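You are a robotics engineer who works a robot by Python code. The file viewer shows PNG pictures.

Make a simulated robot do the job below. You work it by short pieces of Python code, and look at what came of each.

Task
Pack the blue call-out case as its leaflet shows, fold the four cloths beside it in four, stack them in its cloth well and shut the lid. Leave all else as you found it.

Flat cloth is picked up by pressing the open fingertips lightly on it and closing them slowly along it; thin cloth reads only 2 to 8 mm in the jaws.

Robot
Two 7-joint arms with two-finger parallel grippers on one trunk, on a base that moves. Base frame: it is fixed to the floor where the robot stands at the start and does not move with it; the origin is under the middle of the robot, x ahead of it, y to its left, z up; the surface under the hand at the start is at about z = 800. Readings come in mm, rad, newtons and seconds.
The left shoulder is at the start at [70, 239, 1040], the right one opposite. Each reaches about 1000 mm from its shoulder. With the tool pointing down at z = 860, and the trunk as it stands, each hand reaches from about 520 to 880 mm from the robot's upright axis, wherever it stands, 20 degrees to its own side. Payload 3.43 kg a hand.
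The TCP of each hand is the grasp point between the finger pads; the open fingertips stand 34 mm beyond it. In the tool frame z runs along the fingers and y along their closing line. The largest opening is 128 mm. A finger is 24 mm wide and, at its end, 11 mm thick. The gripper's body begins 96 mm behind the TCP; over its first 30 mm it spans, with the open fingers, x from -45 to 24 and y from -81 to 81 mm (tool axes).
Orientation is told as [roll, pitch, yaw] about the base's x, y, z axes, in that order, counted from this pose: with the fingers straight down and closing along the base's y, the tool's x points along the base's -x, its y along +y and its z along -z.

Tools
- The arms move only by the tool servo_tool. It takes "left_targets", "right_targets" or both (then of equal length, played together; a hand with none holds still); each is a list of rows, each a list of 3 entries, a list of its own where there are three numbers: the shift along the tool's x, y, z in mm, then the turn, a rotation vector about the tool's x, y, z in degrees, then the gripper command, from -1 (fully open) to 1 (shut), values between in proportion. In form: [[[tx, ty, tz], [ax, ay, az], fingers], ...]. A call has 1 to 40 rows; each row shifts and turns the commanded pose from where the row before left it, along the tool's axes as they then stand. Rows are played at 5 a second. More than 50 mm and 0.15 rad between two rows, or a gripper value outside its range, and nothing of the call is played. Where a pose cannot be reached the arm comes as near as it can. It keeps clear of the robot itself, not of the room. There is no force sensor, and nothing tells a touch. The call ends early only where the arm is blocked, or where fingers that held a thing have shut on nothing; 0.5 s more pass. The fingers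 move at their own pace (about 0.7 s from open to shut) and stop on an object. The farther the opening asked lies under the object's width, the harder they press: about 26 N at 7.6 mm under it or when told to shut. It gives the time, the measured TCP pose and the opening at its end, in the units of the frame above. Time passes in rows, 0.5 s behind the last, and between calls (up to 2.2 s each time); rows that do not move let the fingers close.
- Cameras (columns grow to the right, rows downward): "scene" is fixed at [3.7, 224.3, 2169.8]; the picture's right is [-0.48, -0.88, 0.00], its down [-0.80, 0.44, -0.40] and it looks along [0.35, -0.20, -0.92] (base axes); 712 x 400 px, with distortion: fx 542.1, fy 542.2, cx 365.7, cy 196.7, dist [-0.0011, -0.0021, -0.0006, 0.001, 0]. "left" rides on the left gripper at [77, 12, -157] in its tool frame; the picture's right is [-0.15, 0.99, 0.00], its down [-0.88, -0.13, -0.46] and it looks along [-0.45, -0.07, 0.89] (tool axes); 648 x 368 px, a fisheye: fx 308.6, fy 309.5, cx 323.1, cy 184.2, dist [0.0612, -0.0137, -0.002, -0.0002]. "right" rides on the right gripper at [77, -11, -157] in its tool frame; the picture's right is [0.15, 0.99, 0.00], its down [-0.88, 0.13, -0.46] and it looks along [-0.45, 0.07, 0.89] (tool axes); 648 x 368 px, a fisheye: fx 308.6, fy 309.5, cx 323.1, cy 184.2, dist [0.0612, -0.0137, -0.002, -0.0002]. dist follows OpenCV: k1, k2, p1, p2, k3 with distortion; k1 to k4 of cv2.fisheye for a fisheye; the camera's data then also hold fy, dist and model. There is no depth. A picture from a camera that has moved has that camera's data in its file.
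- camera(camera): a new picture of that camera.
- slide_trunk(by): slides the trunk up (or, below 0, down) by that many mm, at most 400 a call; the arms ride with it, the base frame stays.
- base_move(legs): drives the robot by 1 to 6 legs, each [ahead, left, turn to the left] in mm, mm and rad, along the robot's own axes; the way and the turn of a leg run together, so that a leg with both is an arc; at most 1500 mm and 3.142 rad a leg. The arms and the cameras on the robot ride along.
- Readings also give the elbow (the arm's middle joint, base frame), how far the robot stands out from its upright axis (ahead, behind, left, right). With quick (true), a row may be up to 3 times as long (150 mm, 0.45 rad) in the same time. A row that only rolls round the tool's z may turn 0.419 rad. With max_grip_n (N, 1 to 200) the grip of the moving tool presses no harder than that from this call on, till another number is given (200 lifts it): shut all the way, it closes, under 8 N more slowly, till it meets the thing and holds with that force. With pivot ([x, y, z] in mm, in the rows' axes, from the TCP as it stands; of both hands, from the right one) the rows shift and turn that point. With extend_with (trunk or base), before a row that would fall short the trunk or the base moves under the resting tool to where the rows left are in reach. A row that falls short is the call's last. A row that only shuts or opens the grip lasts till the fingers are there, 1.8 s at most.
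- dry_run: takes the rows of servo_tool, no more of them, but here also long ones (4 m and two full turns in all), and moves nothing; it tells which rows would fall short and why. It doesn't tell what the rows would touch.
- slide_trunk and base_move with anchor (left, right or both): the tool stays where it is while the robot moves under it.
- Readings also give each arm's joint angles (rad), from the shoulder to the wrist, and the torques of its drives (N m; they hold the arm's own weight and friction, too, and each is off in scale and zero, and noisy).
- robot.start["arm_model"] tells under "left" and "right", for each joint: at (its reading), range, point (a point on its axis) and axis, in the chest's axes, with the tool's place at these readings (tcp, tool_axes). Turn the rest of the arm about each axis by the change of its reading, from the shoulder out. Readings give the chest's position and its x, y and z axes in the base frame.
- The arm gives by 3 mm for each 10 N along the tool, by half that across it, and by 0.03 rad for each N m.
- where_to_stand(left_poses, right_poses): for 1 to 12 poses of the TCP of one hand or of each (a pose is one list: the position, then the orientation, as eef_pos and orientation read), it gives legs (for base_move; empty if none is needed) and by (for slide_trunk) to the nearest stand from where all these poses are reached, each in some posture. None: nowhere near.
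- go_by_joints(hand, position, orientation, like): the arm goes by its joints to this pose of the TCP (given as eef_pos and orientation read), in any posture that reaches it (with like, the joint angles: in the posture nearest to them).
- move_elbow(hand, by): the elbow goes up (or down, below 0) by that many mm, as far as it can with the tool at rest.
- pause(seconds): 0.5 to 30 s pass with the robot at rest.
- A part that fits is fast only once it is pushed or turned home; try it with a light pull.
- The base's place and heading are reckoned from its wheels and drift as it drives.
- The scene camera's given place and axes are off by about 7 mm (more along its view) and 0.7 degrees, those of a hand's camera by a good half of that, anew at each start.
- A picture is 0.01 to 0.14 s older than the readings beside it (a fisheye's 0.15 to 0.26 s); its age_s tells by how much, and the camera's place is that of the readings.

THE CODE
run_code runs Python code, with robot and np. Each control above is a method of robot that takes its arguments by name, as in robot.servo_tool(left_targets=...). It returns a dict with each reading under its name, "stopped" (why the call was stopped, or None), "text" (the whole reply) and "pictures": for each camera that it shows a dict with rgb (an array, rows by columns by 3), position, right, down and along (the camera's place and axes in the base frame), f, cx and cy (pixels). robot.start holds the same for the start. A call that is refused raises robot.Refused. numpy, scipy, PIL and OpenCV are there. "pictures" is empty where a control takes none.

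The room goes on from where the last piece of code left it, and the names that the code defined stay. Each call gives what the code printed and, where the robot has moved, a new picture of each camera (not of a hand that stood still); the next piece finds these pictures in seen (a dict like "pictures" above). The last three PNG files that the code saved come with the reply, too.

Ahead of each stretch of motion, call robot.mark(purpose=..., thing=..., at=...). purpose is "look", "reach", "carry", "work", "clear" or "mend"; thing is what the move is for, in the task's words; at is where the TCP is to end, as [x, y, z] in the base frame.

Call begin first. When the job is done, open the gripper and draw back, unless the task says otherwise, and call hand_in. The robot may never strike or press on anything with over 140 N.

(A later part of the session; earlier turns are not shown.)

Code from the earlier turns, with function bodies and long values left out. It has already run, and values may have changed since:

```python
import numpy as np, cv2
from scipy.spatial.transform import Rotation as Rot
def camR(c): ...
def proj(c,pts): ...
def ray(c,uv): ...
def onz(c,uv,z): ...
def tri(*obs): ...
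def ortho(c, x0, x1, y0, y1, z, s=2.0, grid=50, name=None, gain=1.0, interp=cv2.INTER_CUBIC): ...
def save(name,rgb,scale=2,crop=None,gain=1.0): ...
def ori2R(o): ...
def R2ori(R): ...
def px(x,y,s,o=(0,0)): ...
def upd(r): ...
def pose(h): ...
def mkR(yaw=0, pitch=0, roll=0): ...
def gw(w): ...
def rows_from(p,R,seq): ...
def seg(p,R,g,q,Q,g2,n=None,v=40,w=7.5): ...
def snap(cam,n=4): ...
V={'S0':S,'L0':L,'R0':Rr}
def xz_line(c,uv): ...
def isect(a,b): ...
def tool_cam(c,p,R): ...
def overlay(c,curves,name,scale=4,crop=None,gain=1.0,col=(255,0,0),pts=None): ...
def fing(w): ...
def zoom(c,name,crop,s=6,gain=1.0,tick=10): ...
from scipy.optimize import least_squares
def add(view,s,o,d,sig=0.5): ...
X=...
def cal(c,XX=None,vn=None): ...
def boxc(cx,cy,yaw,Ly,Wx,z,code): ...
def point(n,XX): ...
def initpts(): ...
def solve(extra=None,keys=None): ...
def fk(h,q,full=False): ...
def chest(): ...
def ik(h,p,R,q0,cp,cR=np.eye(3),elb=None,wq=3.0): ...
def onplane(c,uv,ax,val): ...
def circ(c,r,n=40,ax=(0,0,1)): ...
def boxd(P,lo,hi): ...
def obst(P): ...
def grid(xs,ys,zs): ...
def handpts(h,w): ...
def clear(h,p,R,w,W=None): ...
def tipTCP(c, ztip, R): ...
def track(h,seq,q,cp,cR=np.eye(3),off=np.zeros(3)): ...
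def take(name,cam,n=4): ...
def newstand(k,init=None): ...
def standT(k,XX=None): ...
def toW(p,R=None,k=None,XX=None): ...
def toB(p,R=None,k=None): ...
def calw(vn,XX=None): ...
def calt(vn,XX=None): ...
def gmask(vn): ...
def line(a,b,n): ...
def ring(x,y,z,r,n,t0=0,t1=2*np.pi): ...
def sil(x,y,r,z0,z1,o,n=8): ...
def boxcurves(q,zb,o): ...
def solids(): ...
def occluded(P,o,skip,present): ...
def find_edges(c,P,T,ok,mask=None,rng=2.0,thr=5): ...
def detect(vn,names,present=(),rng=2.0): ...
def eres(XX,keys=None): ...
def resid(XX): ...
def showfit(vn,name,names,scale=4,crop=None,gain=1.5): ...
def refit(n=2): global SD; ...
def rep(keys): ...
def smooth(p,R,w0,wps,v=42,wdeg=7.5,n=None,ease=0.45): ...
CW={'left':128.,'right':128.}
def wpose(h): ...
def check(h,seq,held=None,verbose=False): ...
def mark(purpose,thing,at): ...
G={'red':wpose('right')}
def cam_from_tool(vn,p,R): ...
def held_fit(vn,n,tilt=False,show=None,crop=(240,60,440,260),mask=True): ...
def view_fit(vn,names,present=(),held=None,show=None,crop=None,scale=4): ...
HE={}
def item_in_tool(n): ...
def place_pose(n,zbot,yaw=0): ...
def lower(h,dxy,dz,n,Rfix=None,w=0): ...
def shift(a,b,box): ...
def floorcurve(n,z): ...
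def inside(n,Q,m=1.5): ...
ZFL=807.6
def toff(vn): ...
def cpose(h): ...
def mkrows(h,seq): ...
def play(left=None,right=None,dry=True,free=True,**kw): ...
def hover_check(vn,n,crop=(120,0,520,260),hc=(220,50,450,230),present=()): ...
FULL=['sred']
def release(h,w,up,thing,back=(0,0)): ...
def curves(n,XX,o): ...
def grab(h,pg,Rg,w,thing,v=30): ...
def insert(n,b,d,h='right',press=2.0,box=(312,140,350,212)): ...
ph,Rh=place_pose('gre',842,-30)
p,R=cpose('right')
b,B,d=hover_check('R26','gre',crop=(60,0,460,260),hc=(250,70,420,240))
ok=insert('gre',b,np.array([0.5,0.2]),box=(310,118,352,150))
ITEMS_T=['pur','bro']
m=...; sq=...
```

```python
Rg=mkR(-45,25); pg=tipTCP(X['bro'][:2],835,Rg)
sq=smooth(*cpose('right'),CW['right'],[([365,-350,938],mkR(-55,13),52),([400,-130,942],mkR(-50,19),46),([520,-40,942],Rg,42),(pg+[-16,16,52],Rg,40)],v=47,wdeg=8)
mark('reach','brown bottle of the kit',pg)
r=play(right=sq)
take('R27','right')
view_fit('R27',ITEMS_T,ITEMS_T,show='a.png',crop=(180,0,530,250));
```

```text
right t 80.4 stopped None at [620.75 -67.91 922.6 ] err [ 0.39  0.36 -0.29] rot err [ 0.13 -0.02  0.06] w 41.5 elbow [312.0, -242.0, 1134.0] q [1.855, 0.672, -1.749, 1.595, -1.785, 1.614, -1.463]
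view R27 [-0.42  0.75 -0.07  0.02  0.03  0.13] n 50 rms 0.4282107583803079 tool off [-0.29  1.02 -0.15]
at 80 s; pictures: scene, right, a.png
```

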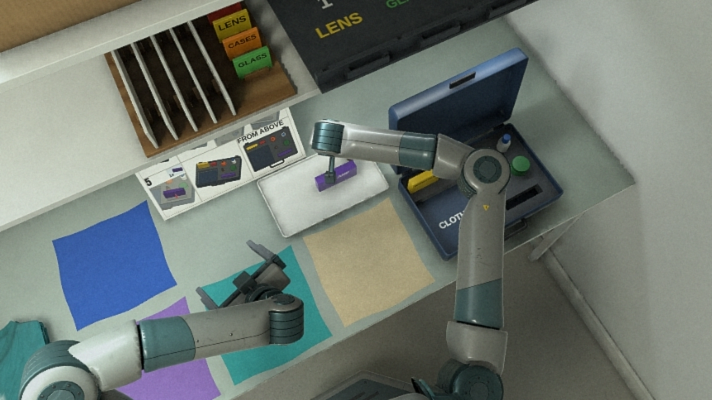

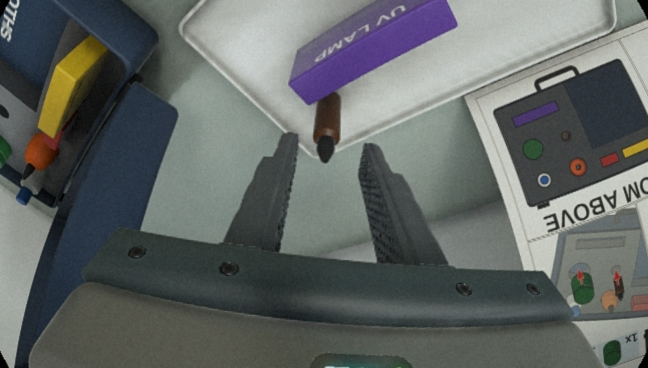

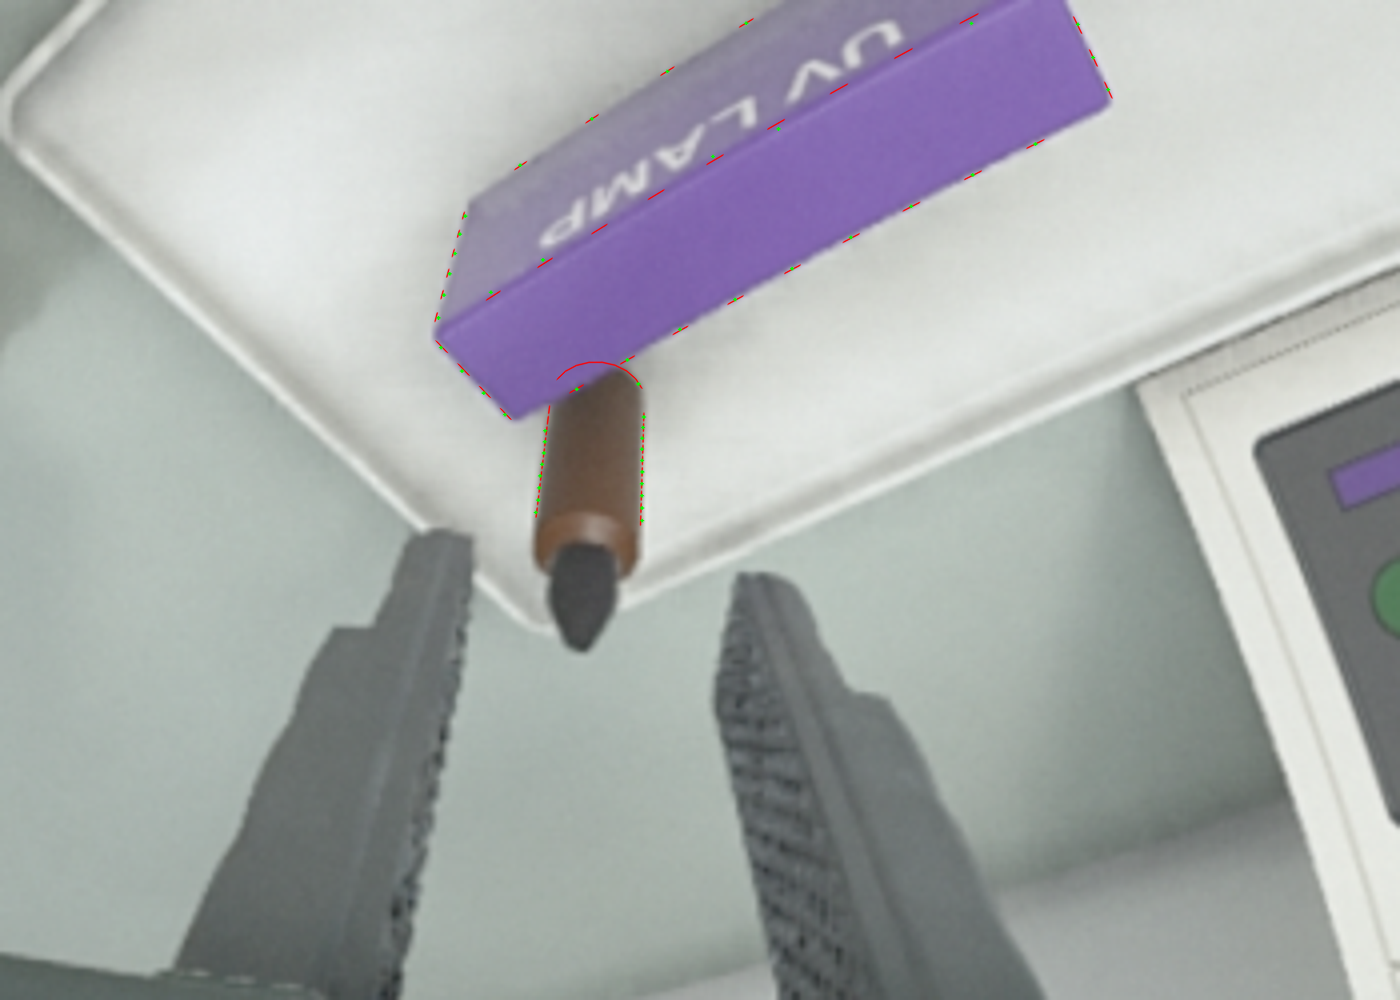

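```python
tgt=pg-toff('R27'); p,R=cpose('right')
sq=smooth(p,R,CW['right'],[(tgt+[-5,5,24],Rg,37),(tgt,Rg,36)],v=30)+[(tgt,Rg,17)]
mark('reach','brown bottle of the kit',pg); r=play(right=sq,dry=False)
take('R28','right'); G['bro']=view_fit('R28',['pur'],ITEMS_T)
HE['bro']=np.zeros(6); t,A=item_in_tool('bro'); print(t)
c=cam_from_tool('R28',*G['bro']); q=X['bro']
overlay(c,[circ([q[0],q[1],z],q[2]) for z in(804,851)]+[[[q[0],q[1],860],[q[0],q[1],879]]],'b.png',6,(250,70,420,240));
```

```text
right t 82.5 stopped None at [637.12 -85.55 871.1 ] err [ 0.47 -0.25  0.06] rot err [0.22 0.22 0.01] w 20.8 elbow [316.0, -246.0, 1106.0] q [1.777, 0.684, -1.772, 1.552, -1.845, 1.534, -1.487]
view R28 [-0.14  0.28 -0.19  0.02 -0.08 -0.03] n 29 rms 0.6507963863191716 tool off [-0.03  0.25 -0.07]
[20.02  0.13 64.74]
at 83 s; pictures: scene, right, b.png
```

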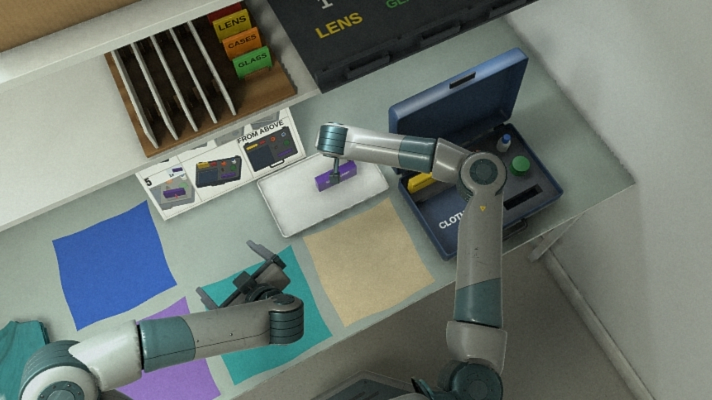

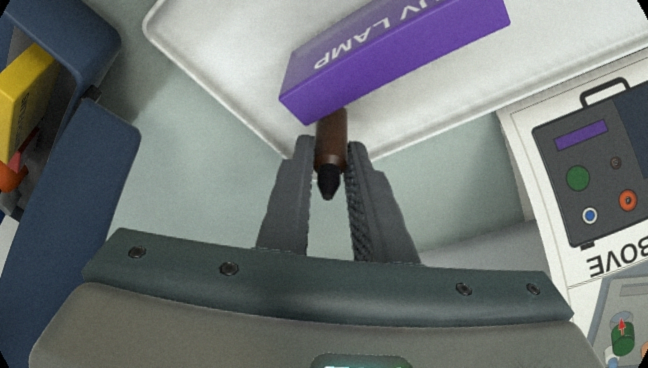

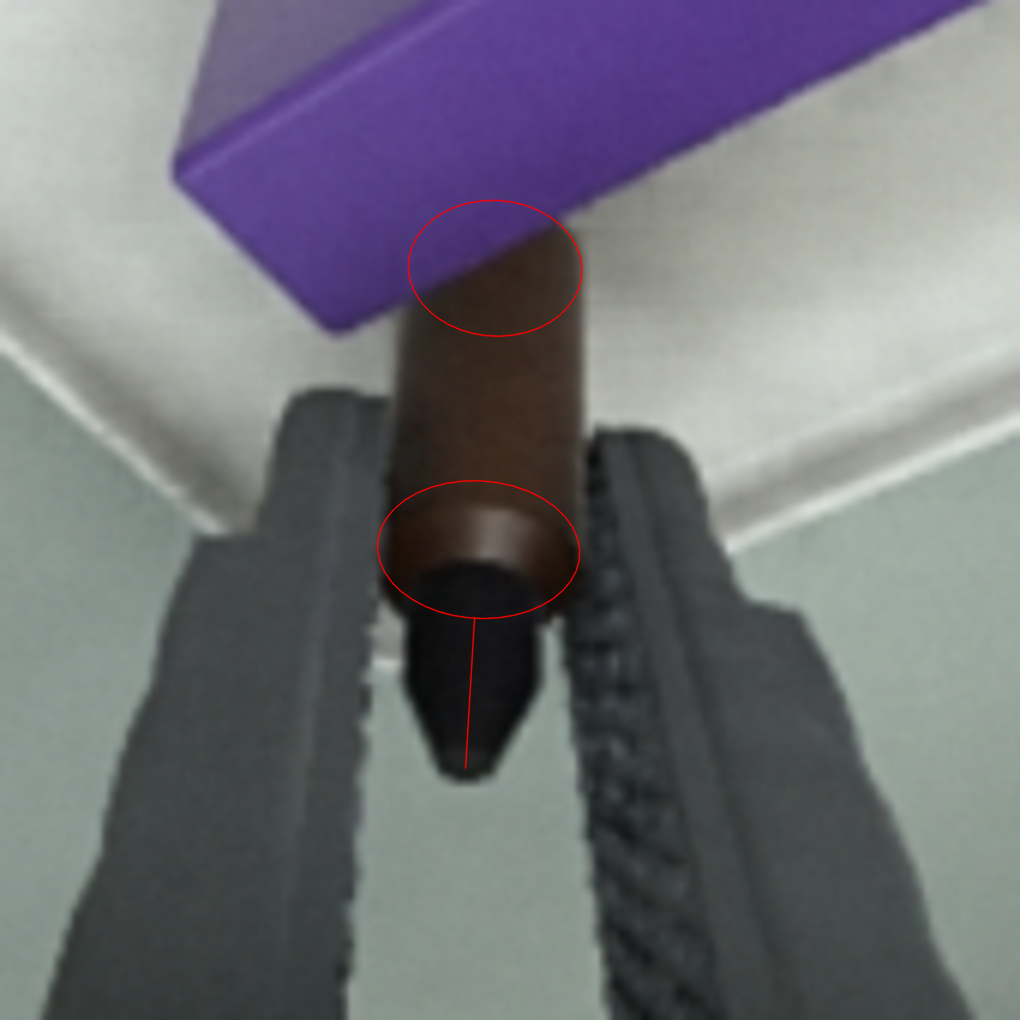

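```python
ph,Rh=place_pose('bro',842,0); print(ph,np.degrees(R2ori(Rh)))
p,R=cpose('right')
sq=smooth(p,R,17,[(p+[-1,3,48],R,17),([598,-56,943],None,17),([500,-45,946],None,17),([400,-160,945],None,17),([366,-330,932],Rh,17),(ph,Rh,17)],v=44)
m=check('right',sq,held=21); print(len(sq)); print(np.array([s[0] for s in sq[:4]])); assert min(m.values())>10
mark('carry','brown bottle of the kit',place_pose('bro',ZFL,0)[0])
r=play(right=sq)
b,B,d=hover_check('R29','bro',crop=(120,0,520,260),hc=(250,70,420,240))
```

```text
[ 370.46 -378.82  909.17] [  0.08 -24.74 -45.09]
right clear {'lid': 32, 'shelf': 42, 'wall': 260, 'leaf': 107, 'rim': 54} ikerr 0.0 end q [ 2.    1.6  -1.74  2.06 -1.87  1.66 -1.95] elbow [  -6. -428. 1041.]
15
[[636.54 -84.57 898.3 ]
 [624.14 -71.45 933.41]
 [587.32 -53.73 943.71]
 [544.64 -47.66 945.38]]
right t 86.1 stopped None at [ 370.13 -378.67  909.5 ] err [-0.33  0.15  0.33] rot err [-0.33  0.07 -0.15] w 20.8 elbow [-8.0, -428.0, 1045.0] q [1.923, 1.592, -1.665, 2.061, -1.873, 1.66, -1.937]
held bro [-0.84  0.63  0.02 -0.   -0.   -0.  ] n 20 rms 0.31128388432833054
view R29 [-0.17 -0.26 -0.23  0.02 -0.    0.01] n 31 rms 0.2223520126653497 tool off [-0.16 -0.2  -0.26]
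bottom [ 375.49 -384.77  842.11] needs [ 1.42 -0.21] item turn (deg about x,y,z) [-0.3   0.06 -0.17]
at 86 s; pictures: scene, right, b.png, a.png
```

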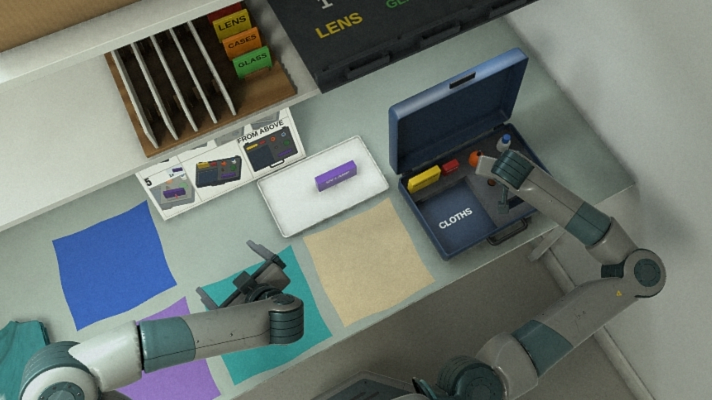

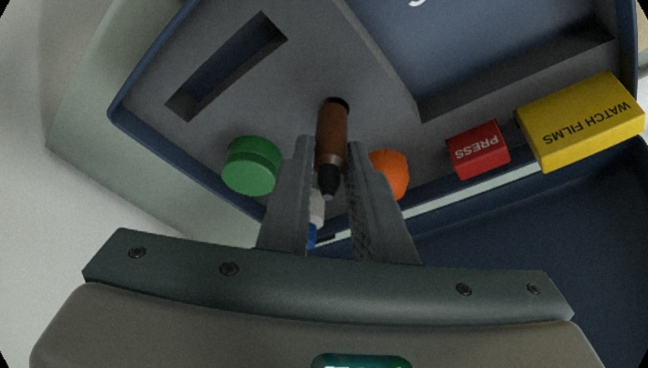

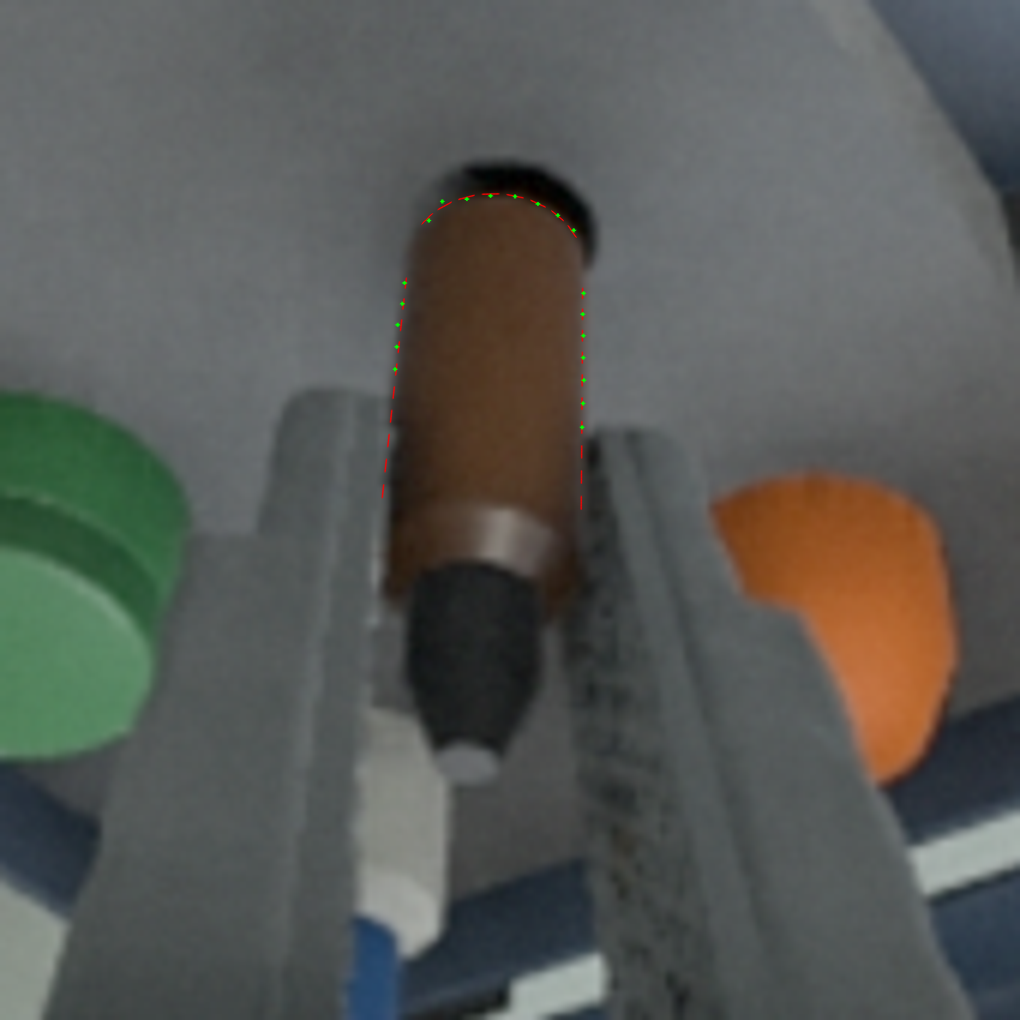

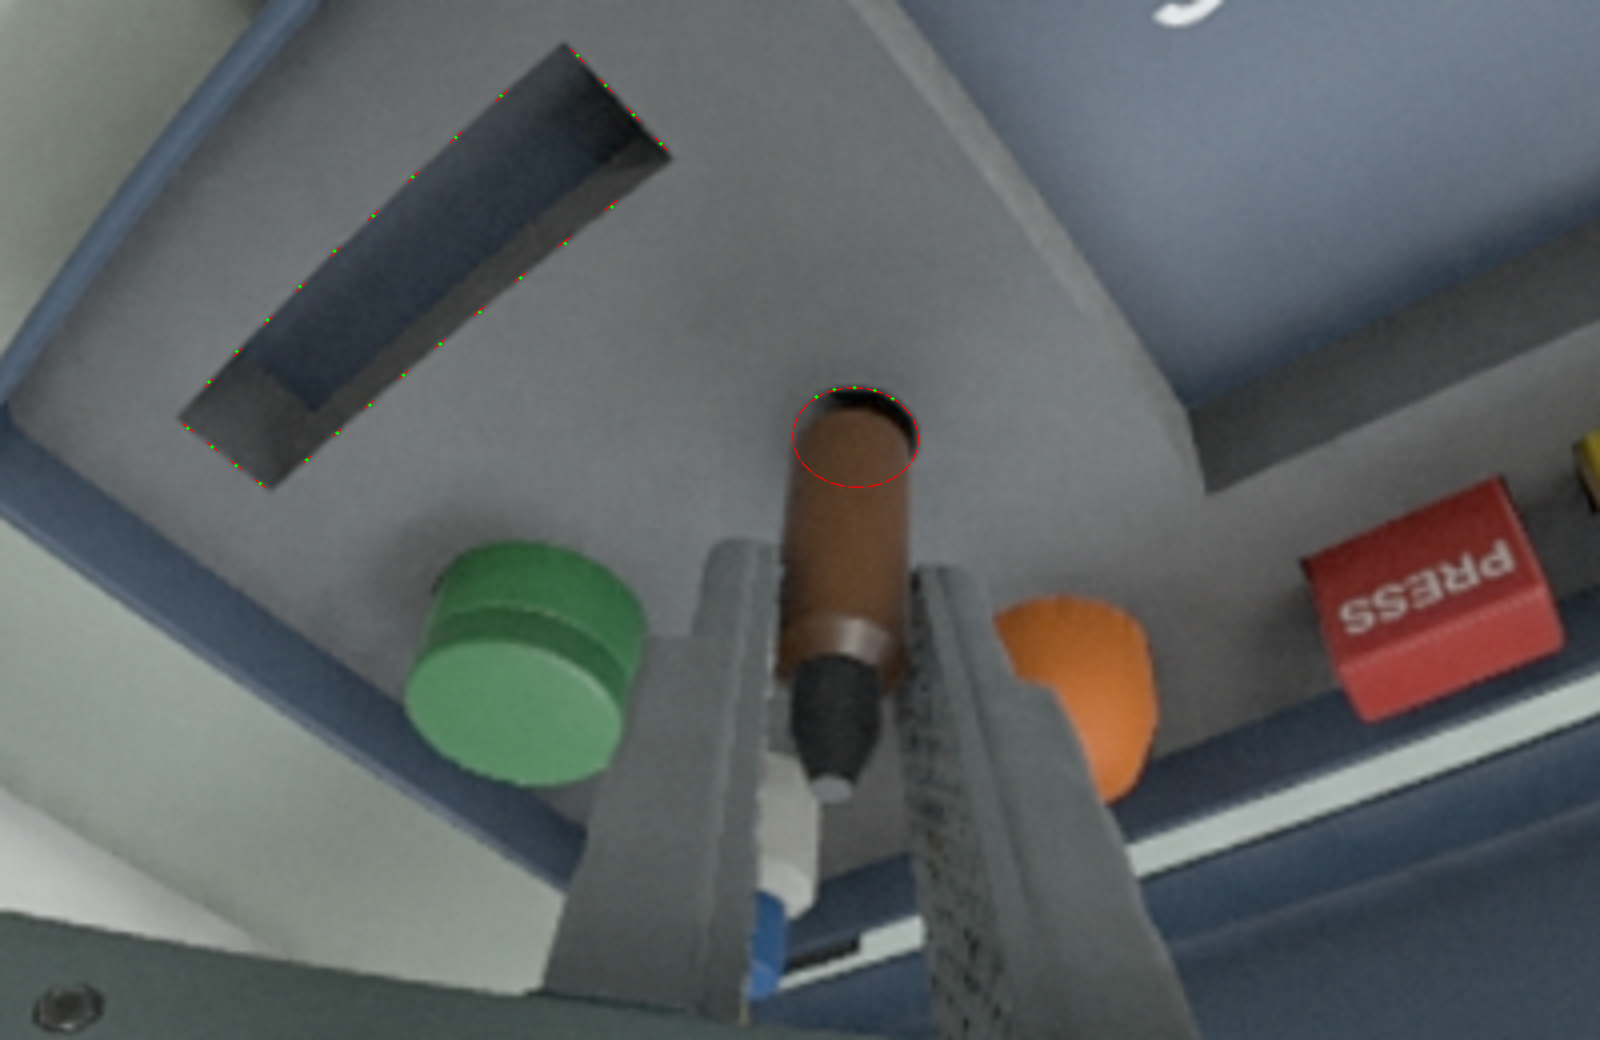

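```python
ok=insert('bro',b,d*0.85,box=(319,140,343,185)); print(ok)
```

```text
right t 87.3 stopped None at [ 370.93 -379.17  896.5 ] err [-0.64 -0.22 -0.02] rot err [-0.23  0.05 -0.1 ] w 20.8 elbow [-10.0, -428.0, 1043.0] q [1.901, 1.597, -1.677, 2.066, -1.888, 1.628, -1.929]
lag at mouth -0.24797565841095093 [6.81, -7.45, 12.01, -0.6, -0.66, -0.08, -0.05] slip px [-0.21 -0.04]
right t 88.1 stopped None at [ 371.63 -379.36  875.1 ] err [ 0.06 -0.41  2.34] rot err [-0.23 -0.03 -0.14] w 20.8 elbow [-13.0, -428.0, 1041.0] q [1.859, 1.606, -1.7, 2.073, -1.922, 1.576, -1.909]
bottom now 807.7115181045237 [5.58, -7.76, 9.97, -0.52, -0.27, -0.35, 0.04] slip px [-0.4  -0.02]
True
at 88 s; pictures: scene, right
```

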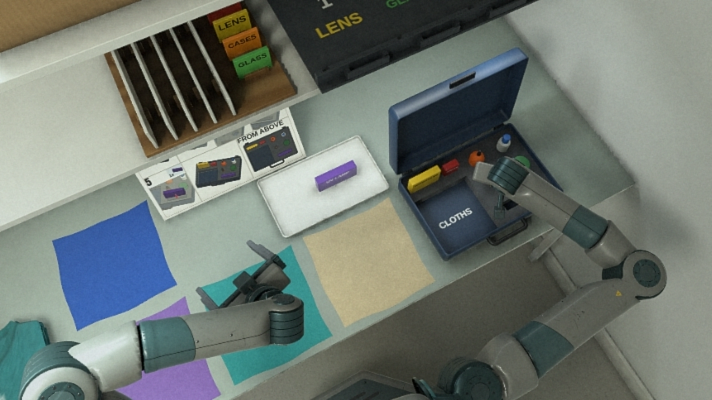

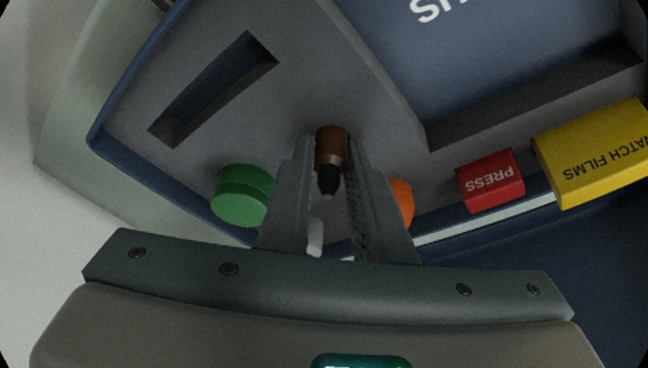

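```python
r=release('right',33,52,'brown bottle of the kit',(-8,8))
FULL.append('small'); ITEMS_T=['pur']
Rg=mkR(-90+X['pur'][2],12); pg=tipTCP(X['pur'][:2],835,Rg); print(pg)
sq=smooth(*cpose('right'),CW['right'],[([375,-250,940],mkR(-58,21),36),([440,-80,938],mkR(-75,16),42),(pg+[-50,8,48],Rg,46),(pg+[-6,4,34],Rg,46)],v=47,wdeg=8)
m=check('right',sq+[(pg,Rg,46)]); print(len(sq)); assert min(m.values())>15
mark('reach','UV lamp of the kit',pg)
r=play(right=sq)
take('R30','right')
view_fit('R30',ITEMS_T,ITEMS_T,show='a.png',crop=(180,0,530,260));
```

```text
right t 89.8 stopped None at [ 363.4  -371.09  926.4 ] err [-0.17 -0.14 -0.2 ] rot err [-0.27  0.01 -0.1 ] w 32.9 elbow [-7.0, -428.0, 1047.0] q [1.909, 1.588, -1.599, 2.084, -1.848, 1.71, -1.925]
[600.47 -19.98 870.75]
right clear {'lid': 34, 'shelf': 46, 'wall': 260, 'leaf': 87, 'rim': 49} ikerr 0.0 end q [ 1.72  0.55 -1.66  1.38 -1.58  1.74 -0.74] elbow [ 350. -198. 1092.]
12
right t 92.9 stopped None at [594.55 -14.21 906.  ] err [0.08 1.77 1.25] rot err [ 0.08 -0.   -0.17] w 47.1 elbow [341.0, -193.0, 1135.0] q [1.838, 0.541, -1.759, 1.398, -1.478, 1.719, -0.724]
view R30 [ 0.55  0.8   0.02 -0.03  0.06 -0.06] n 44 rms 0.6199728700187641 tool off [0.29 0.72 0.06]
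at 93 s; pictures: scene, right, a.png
```

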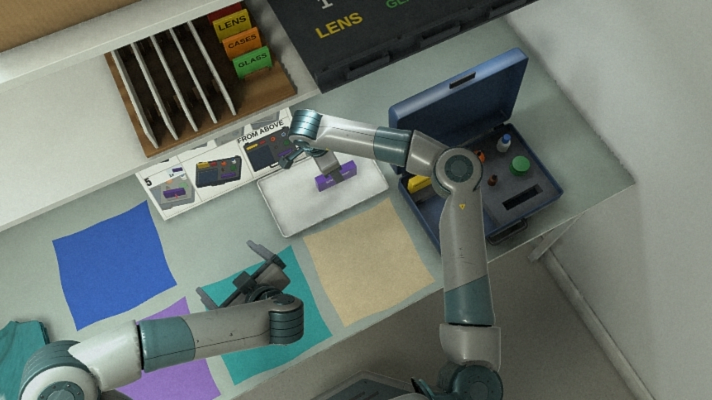

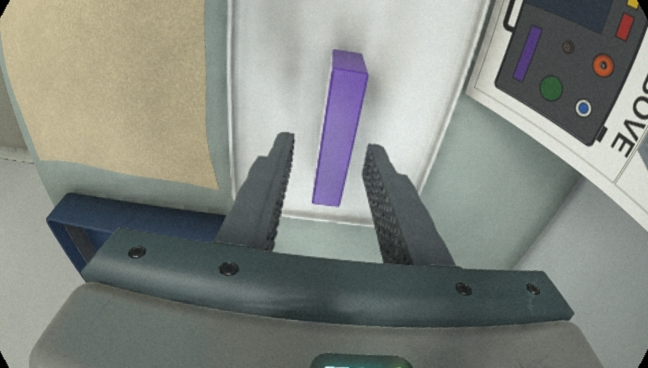

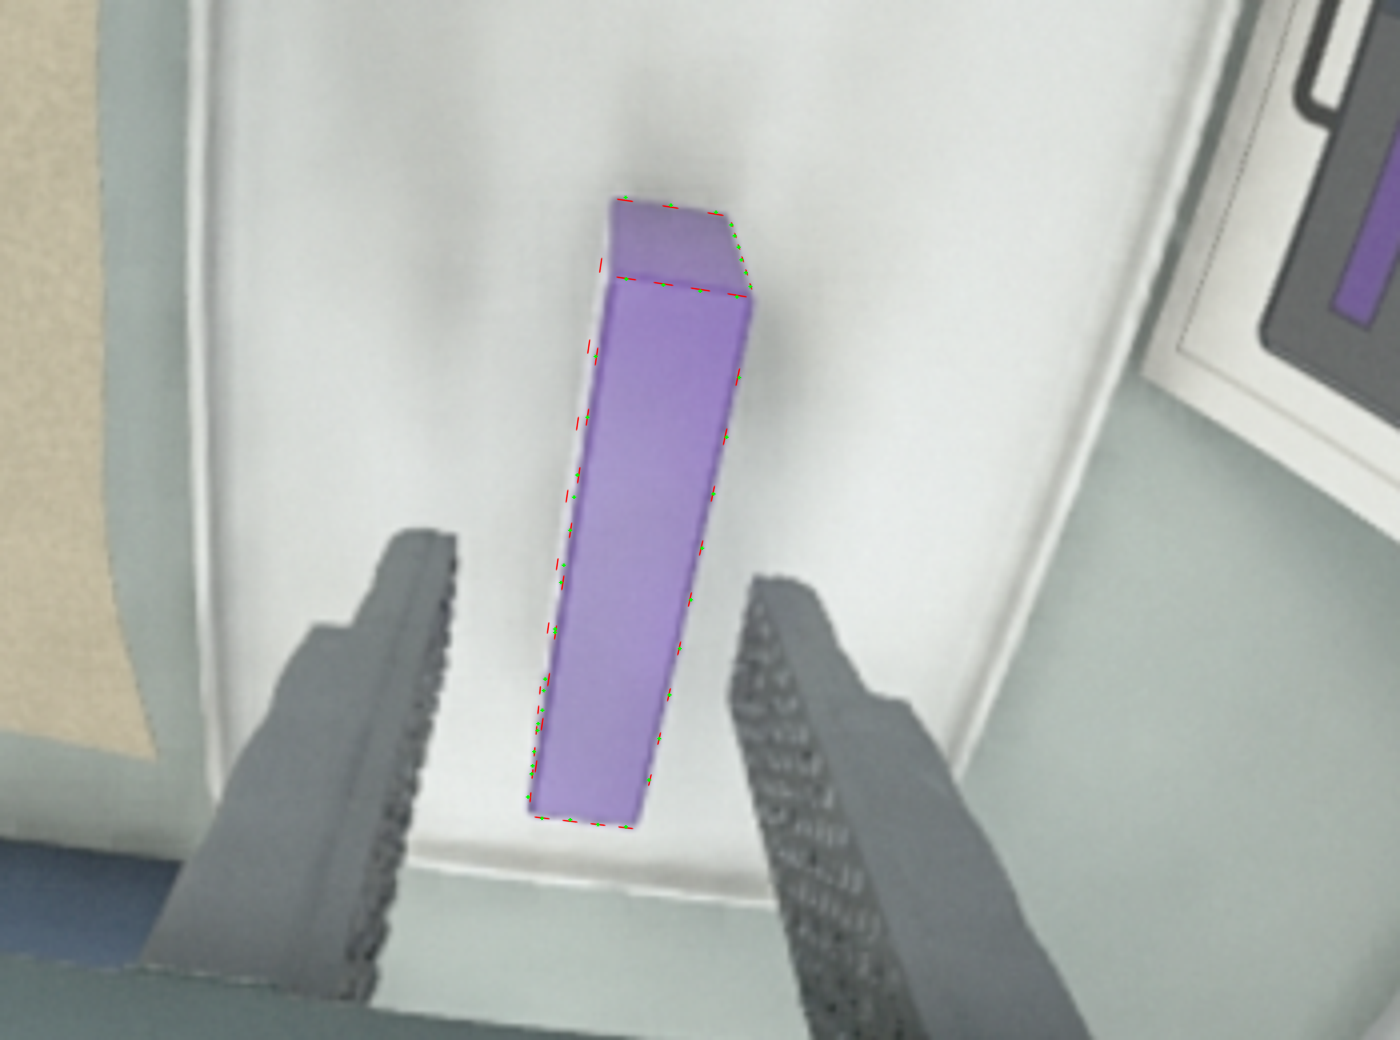

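```python
tgt=pg-toff('R30'); p,R=cpose('right')
sq=smooth(p,R,CW['right'],[(tgt+[-1,1,18],Rg,44),(tgt,Rg,42)],v=28)+[(tgt,Rg,0)]
mark('reach','UV lamp of the kit',pg); r=play(right=sq,dry=False)
take('R31','right'); pp,RR=wpose('right'); G['pur']=(pp+toff('R30'),RR)
HE['pur']=held_fit('R31','pur',show='b.png',crop=(250,40,420,260))
t,A=item_in_tool('pur'); print(t,np.degrees(np.arcsin(A[1,1])))
```

```text
right t 94.5 stopped None at [600.67 -20.59 871.8 ] err [0.49 0.12 1.11] rot err [ 0.08  0.11 -0.02] w 23.2 elbow [344.0, -196.0, 1116.0] q [1.789, 0.548, -1.772, 1.391, -1.513, 1.676, -0.735]
held pur [ 0.59  0.23  0.02  0.05 -0.04  0.01] n 28 rms 0.4836209402709681
[ 9.27  0.24 67.53] -0.031762659676283396
at 95 s; pictures: scene, right, b.png
```

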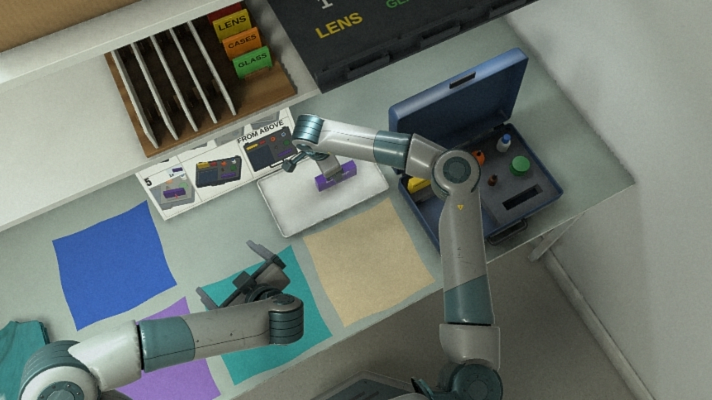

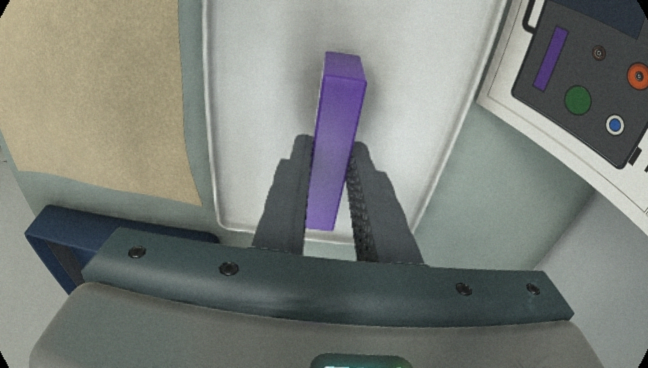

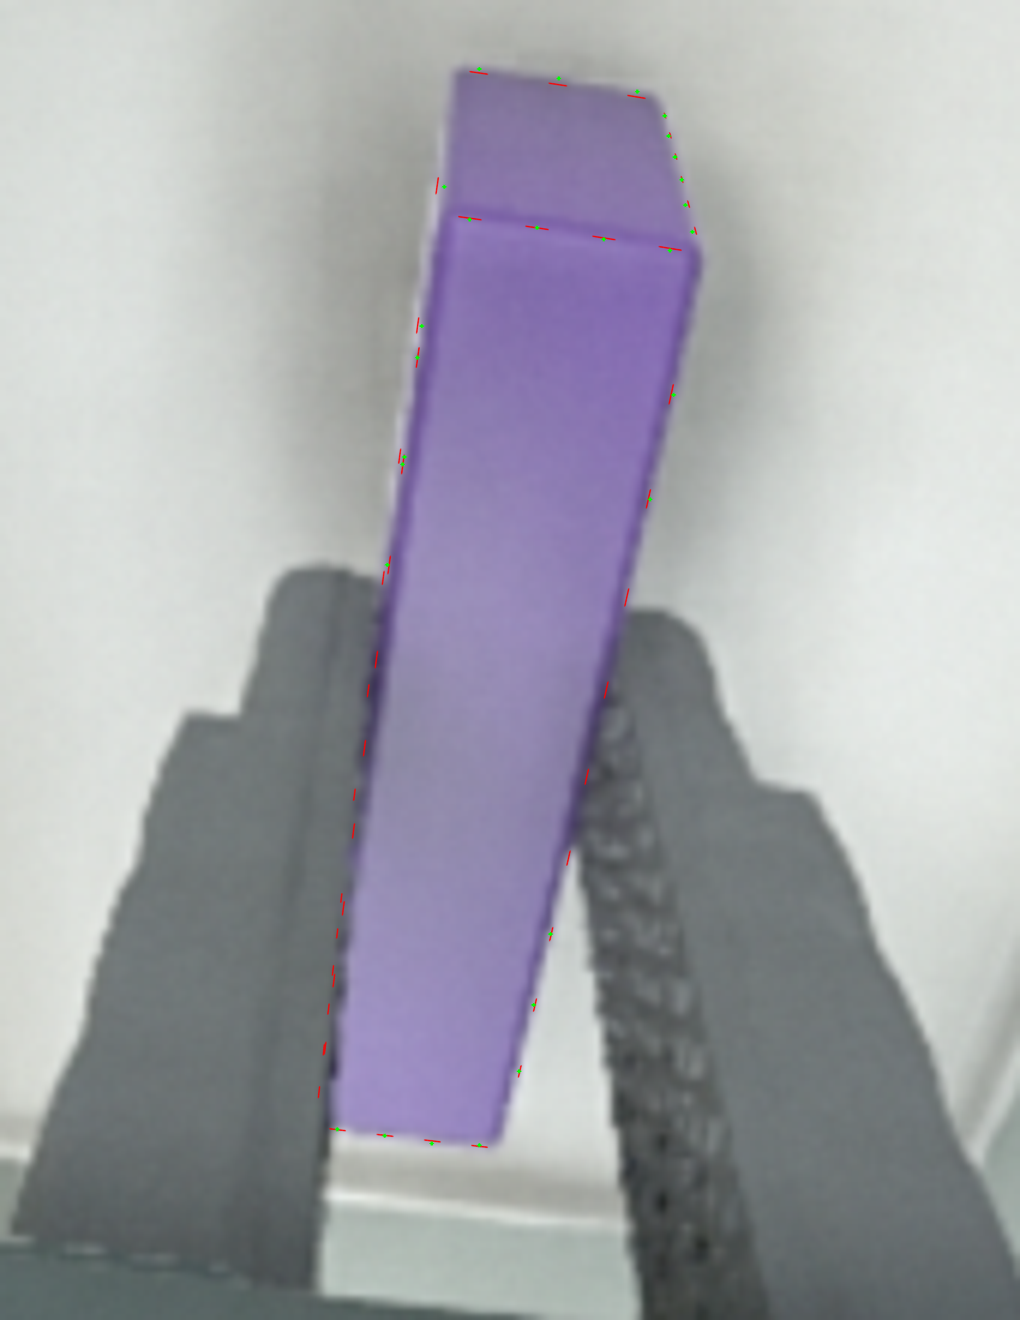

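```python
HE['pur'][3:]=0
ph,Rh=place_pose('pur',842,0); print(ph,np.degrees(R2ori(Rh)))
p,R=cpose('right')
sq=smooth(p,R,0,[(p+[-6,0,36],R,0),([475,-35,938],None,0),([350,-160,942],Rh,0),([304,-350,932],Rh,0),(ph,Rh,0)],v=45)
m=check('right',sq,held=24); print(len(sq)); assert min(m.values())>10
mark('carry','UV lamp of the kit',place_pose('pur',ZFL,0)[0])
r=play(right=sq)
take('R32','right')
e=held_fit('R32','pur',show='b.png',crop=(250,40,420,260))
print(HE['pur'])
save('a.png',V['R32']['rgb'],4,(120,0,520,260),1.5)
```

```text
[ 300.57 -427.95  909.99] [ -0.11 -11.92 -90.03]
right clear {'lid': 41, 'shelf': 35, 'wall': 260, 'leaf': 111, 'rim': 26} ikerr 0.0 end q [ 2.04  1.63 -1.73  1.87 -1.71  1.93 -1.38] elbow [ -18. -428. 1037.]
16
right t 98.2 stopped None at [ 300.92 -428.93  909.8 ] err [ 0.35 -0.98 -0.19] rot err [0.34 0.   0.24] w 23.2 elbow [-21.0, -429.0, 1041.0] q [1.946, 1.623, -1.635, 1.871, -1.707, 1.918, -1.382]
held pur [0.27 1.01 0.51 0.04 0.02 0.06] n 29 rms 0.6193166424840689
[0.59 0.23 0.02 0.   0.   0.  ]
at 98 s; pictures: scene, right, b.png, a.png
```

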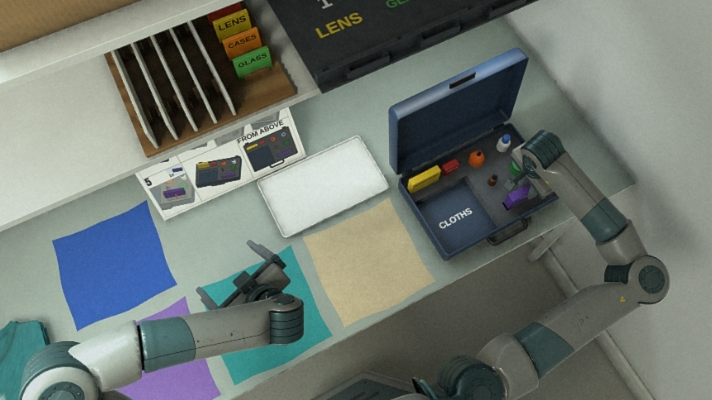

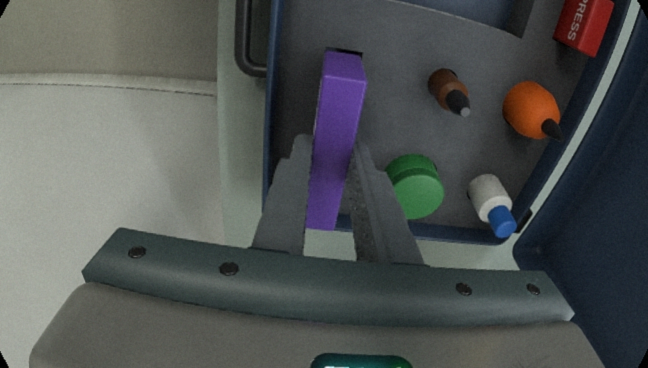

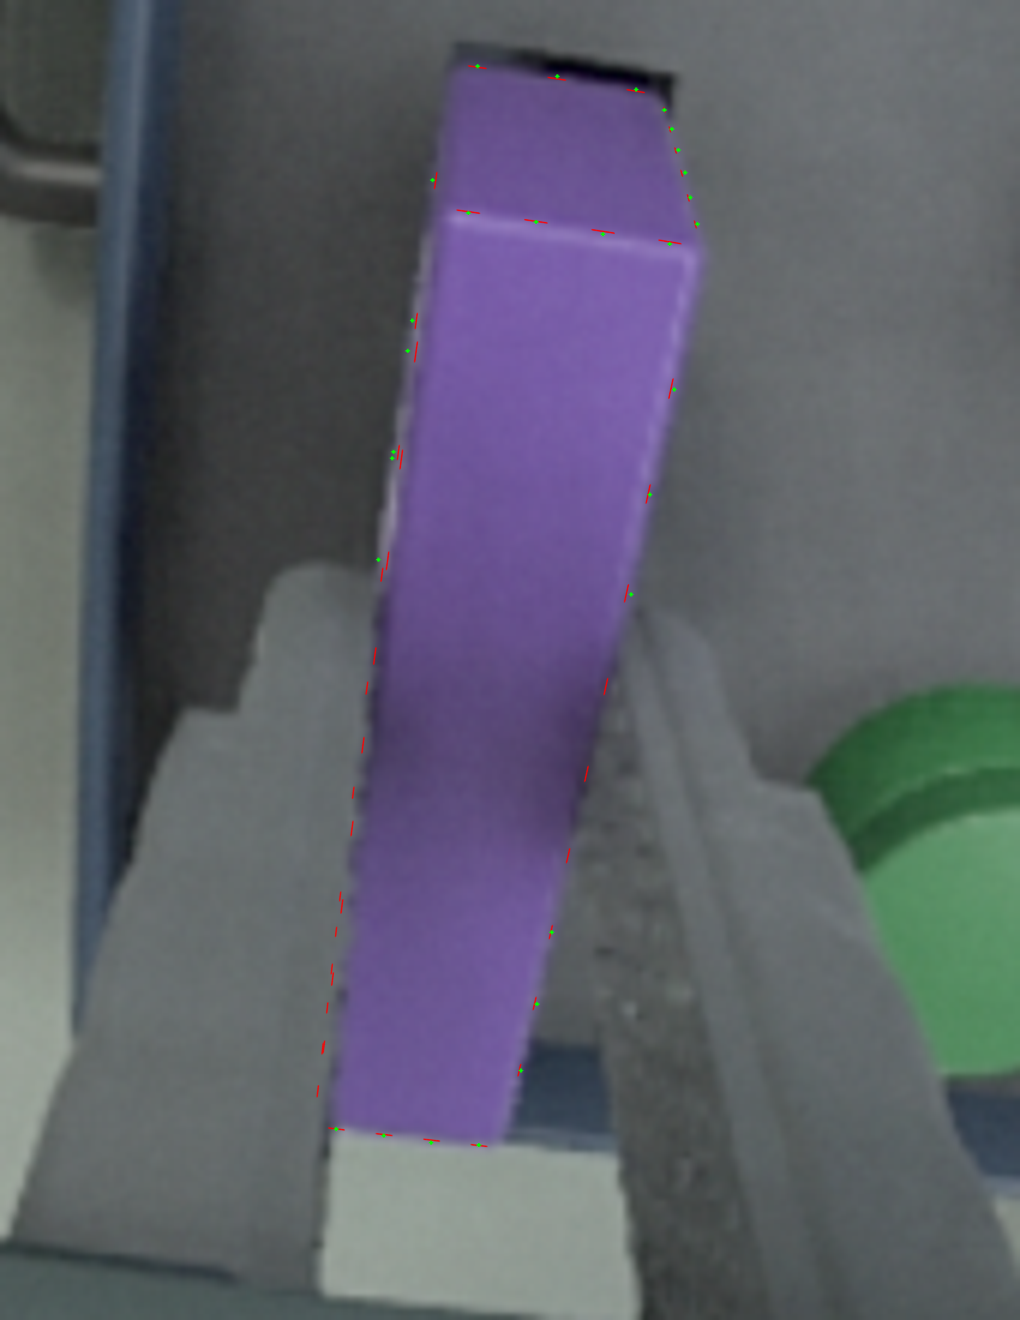

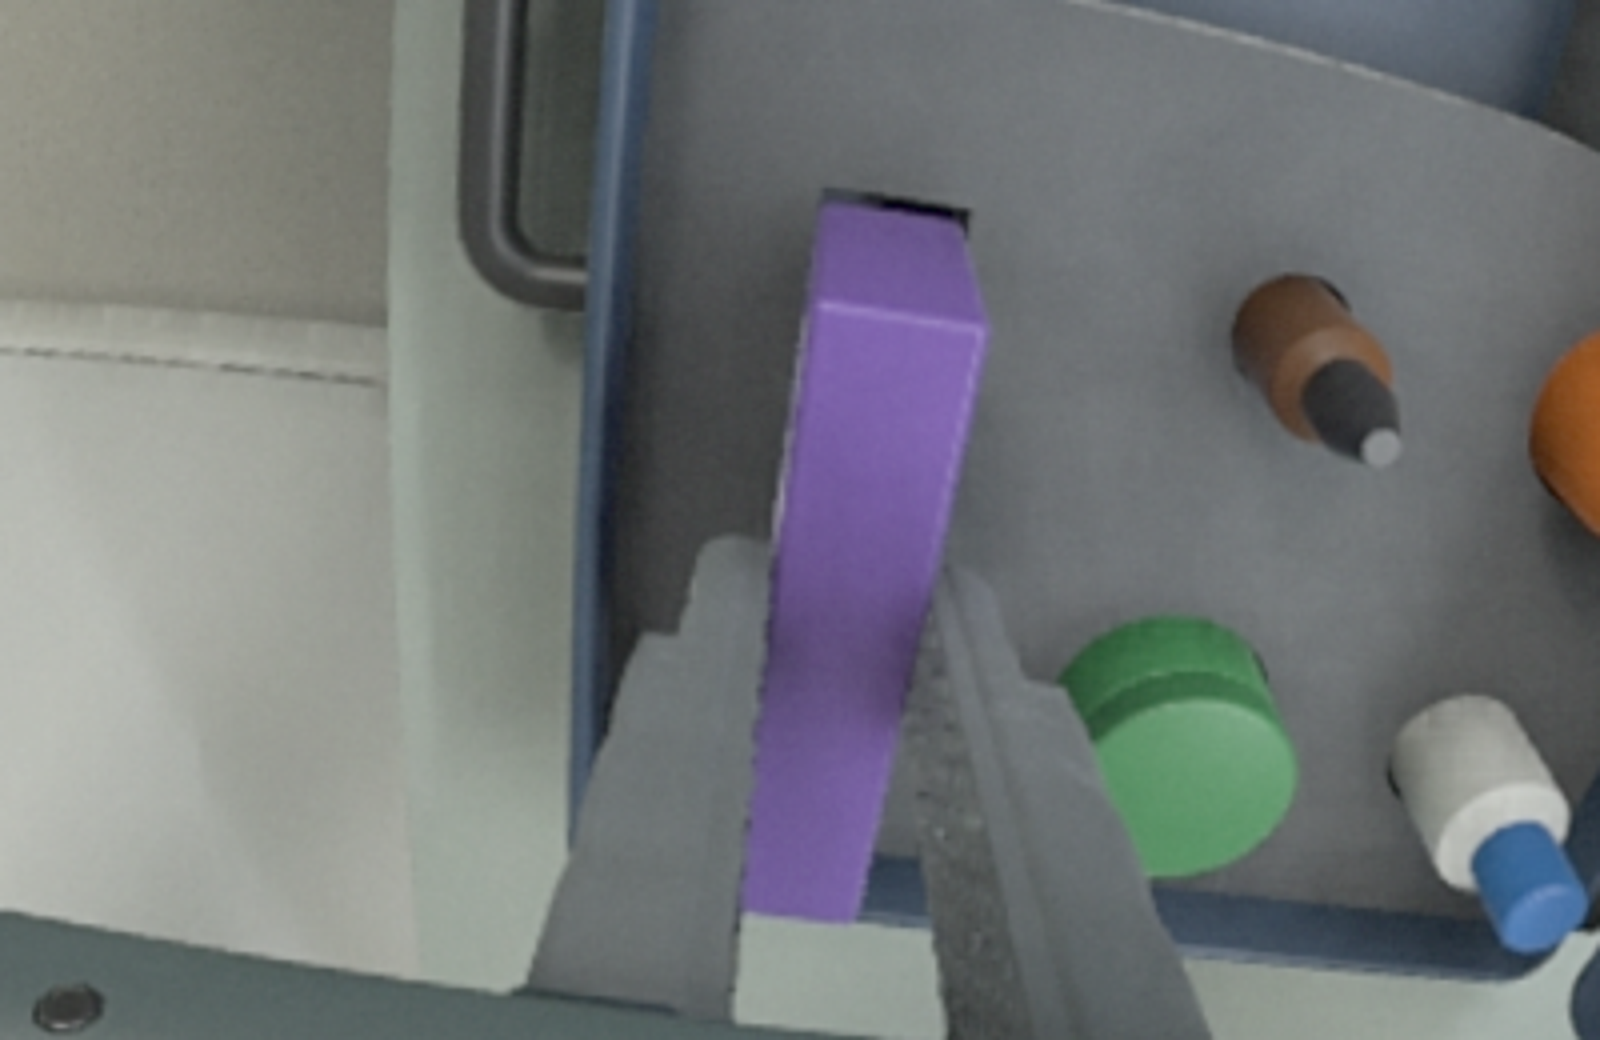

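```python
c=calw('R32')
a1=onz(c,px(455,42,6,(250,40)),X['zf'][0]); a2=onz(c,px(679,74,6,(250,40)),X['zf'][0])
print(a1,a2,point('spur.tNL',X),point('spur.tFL',X))
print('well edge',onz(c,px(1085,2,4,(120,0)),X['zf'][0]),onz(c,px(1530,119,4,(120,0)),X['zf'][0]),X['f.well'])
HE['pur']=np.array([0.4,0.75,0.2,0,0,0]); t,A=item_in_tool('pur'); pt,Rt=wpose('right')
offv=(point('spur.tNL',X)+point('spur.tFL',X))/2-(a1+a2)/2
b=pt+offv+Rt@t; d=X['spur'][:2]-b[:2]; print(offv,b,d,np.degrees(Rot.from_matrix(Rt@A).as_rotvec()))
```

```text
[ 288.76 -374.22  835.36] [ 314.64 -373.84  835.36] [ 287.88 -373.86  835.36] [ 313.53 -373.88  835.36]
well edge [ 326.11 -335.36  835.36] [ 409.52 -334.2   835.36] [ 426.44 -335.23]
[-1.    0.16  0.  ] [ 299.84 -432.72  841.97] [ 0.83 -0.11] [0.34 0.   0.2 ]
at 98 s; pictures: none, as the robot has not moved
```

```python
def edge_line(vn,a,b,n=30,rng=3,thr=2.5):
    c=calw(vn); P,T=line(np.array(a,float),np.array(b,float),n); m=gmask(vn)
    i,uv,nr=find_edges(c,P,T,np.ones(n,bool),m,rng,thr)
    if len(i)<5: return None
    Q=onz(c,uv,a[2]); ax=0 if abs(b[0]-a[0])>abs(b[1]-a[1]) else 1
    s=least_squares(lambda e:e[0]+e[1]*(Q[:,ax]-(a[ax]+b[ax])/2)-Q[:,1-ax],[a[1-ax],0],loss='soft_l1',f_scale=0.3)
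    return round(s.x[0],2),round(np.degrees(s.x[1])*(1 if ax==0 else -1),2),len(i),round(float(np.std(s.fun)),2)
zf=X['zf'][0]
for vn in['R1','R2','R6','R21','R26','R29','R32']:
    print(vn,'well y-edge',edge_line(vn,(290,-335.2,zf),(430,-335.2,zf)),'well x-edge',edge_line(vn,(426.4,-335,zf),(426.4,-180,zf)),'front',edge_line(vn,(260,-500,zf),(260,-340,zf),rng=4),'right',edge_line(vn,(270,-516,zf),(490,-516,zf),rng=4))
ortho(calw('R32'),230,520,-540,-300,zf,5,20,'a.png',1.6);
```

```text
R1 well y-edge (np.float64(-335.74), np.float64(-0.07), 27, 0.35) well x-edge (np.float64(427.13), np.float64(-0.18), 23, 0.23) front (np.float64(256.81), np.float64(-0.13), 19, 1.46) right (np.float64(-516.27), np.float64(0.25), 28, 2.38)
R2 well y-edge None well x-edge (np.float64(426.95), np.float64(-0.1), 30, 0.34) front (np.float64(256.27), np.float64(-0.24), 30, 0.19) right (np.float64(-516.02), np.float64(1.08), 5, 1.87)
R6 well y-edge (np.float64(-335.74), np.float64(-0.03), 30, 0.21) well x-edge (np.float64(427.13), np.float64(-0.18), 25, 0.17) front (np.float64(256.62), np.float64(-0.08), 21, 0.11) right None
R21 well y-edge (np.float64(-334.09), np.float64(-0.27), 8, 0.05) well x-edge (np.float64(427.48), np.float64(-0.23), 23, 0.08) front None right (np.float64(-517.86), np.float64(0.17), 27, 2.27)
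R26 well y-edge (np.float64(-335.7), np.float64(-0.17), 9, 0.13) well x-edge (np.float64(427.01), np.float64(-0.14), 11, 0.06) front None right (np.float64(-516.29), np.float64(0.63), 8, 2.27)
R29 well y-edge (np.float64(-335.67), np.float64(0.41), 26, 0.72) well x-edge (np.float64(426.97), np.float64(-0.16), 30, 0.06) front None right (np.float64(-517.96), np.float64(-1.75), 13, 2.17)
R32 well y-edge (np.float64(-334.49), np.float64(-0.1), 21, 0.07) well x-edge None front (np.float64(257.99), np.float64(0.12), 22, 1.89) right (np.float64(-516.9), np.float64(-1.37), 10, 2.21)
at 98 s; pictures: a.png
```

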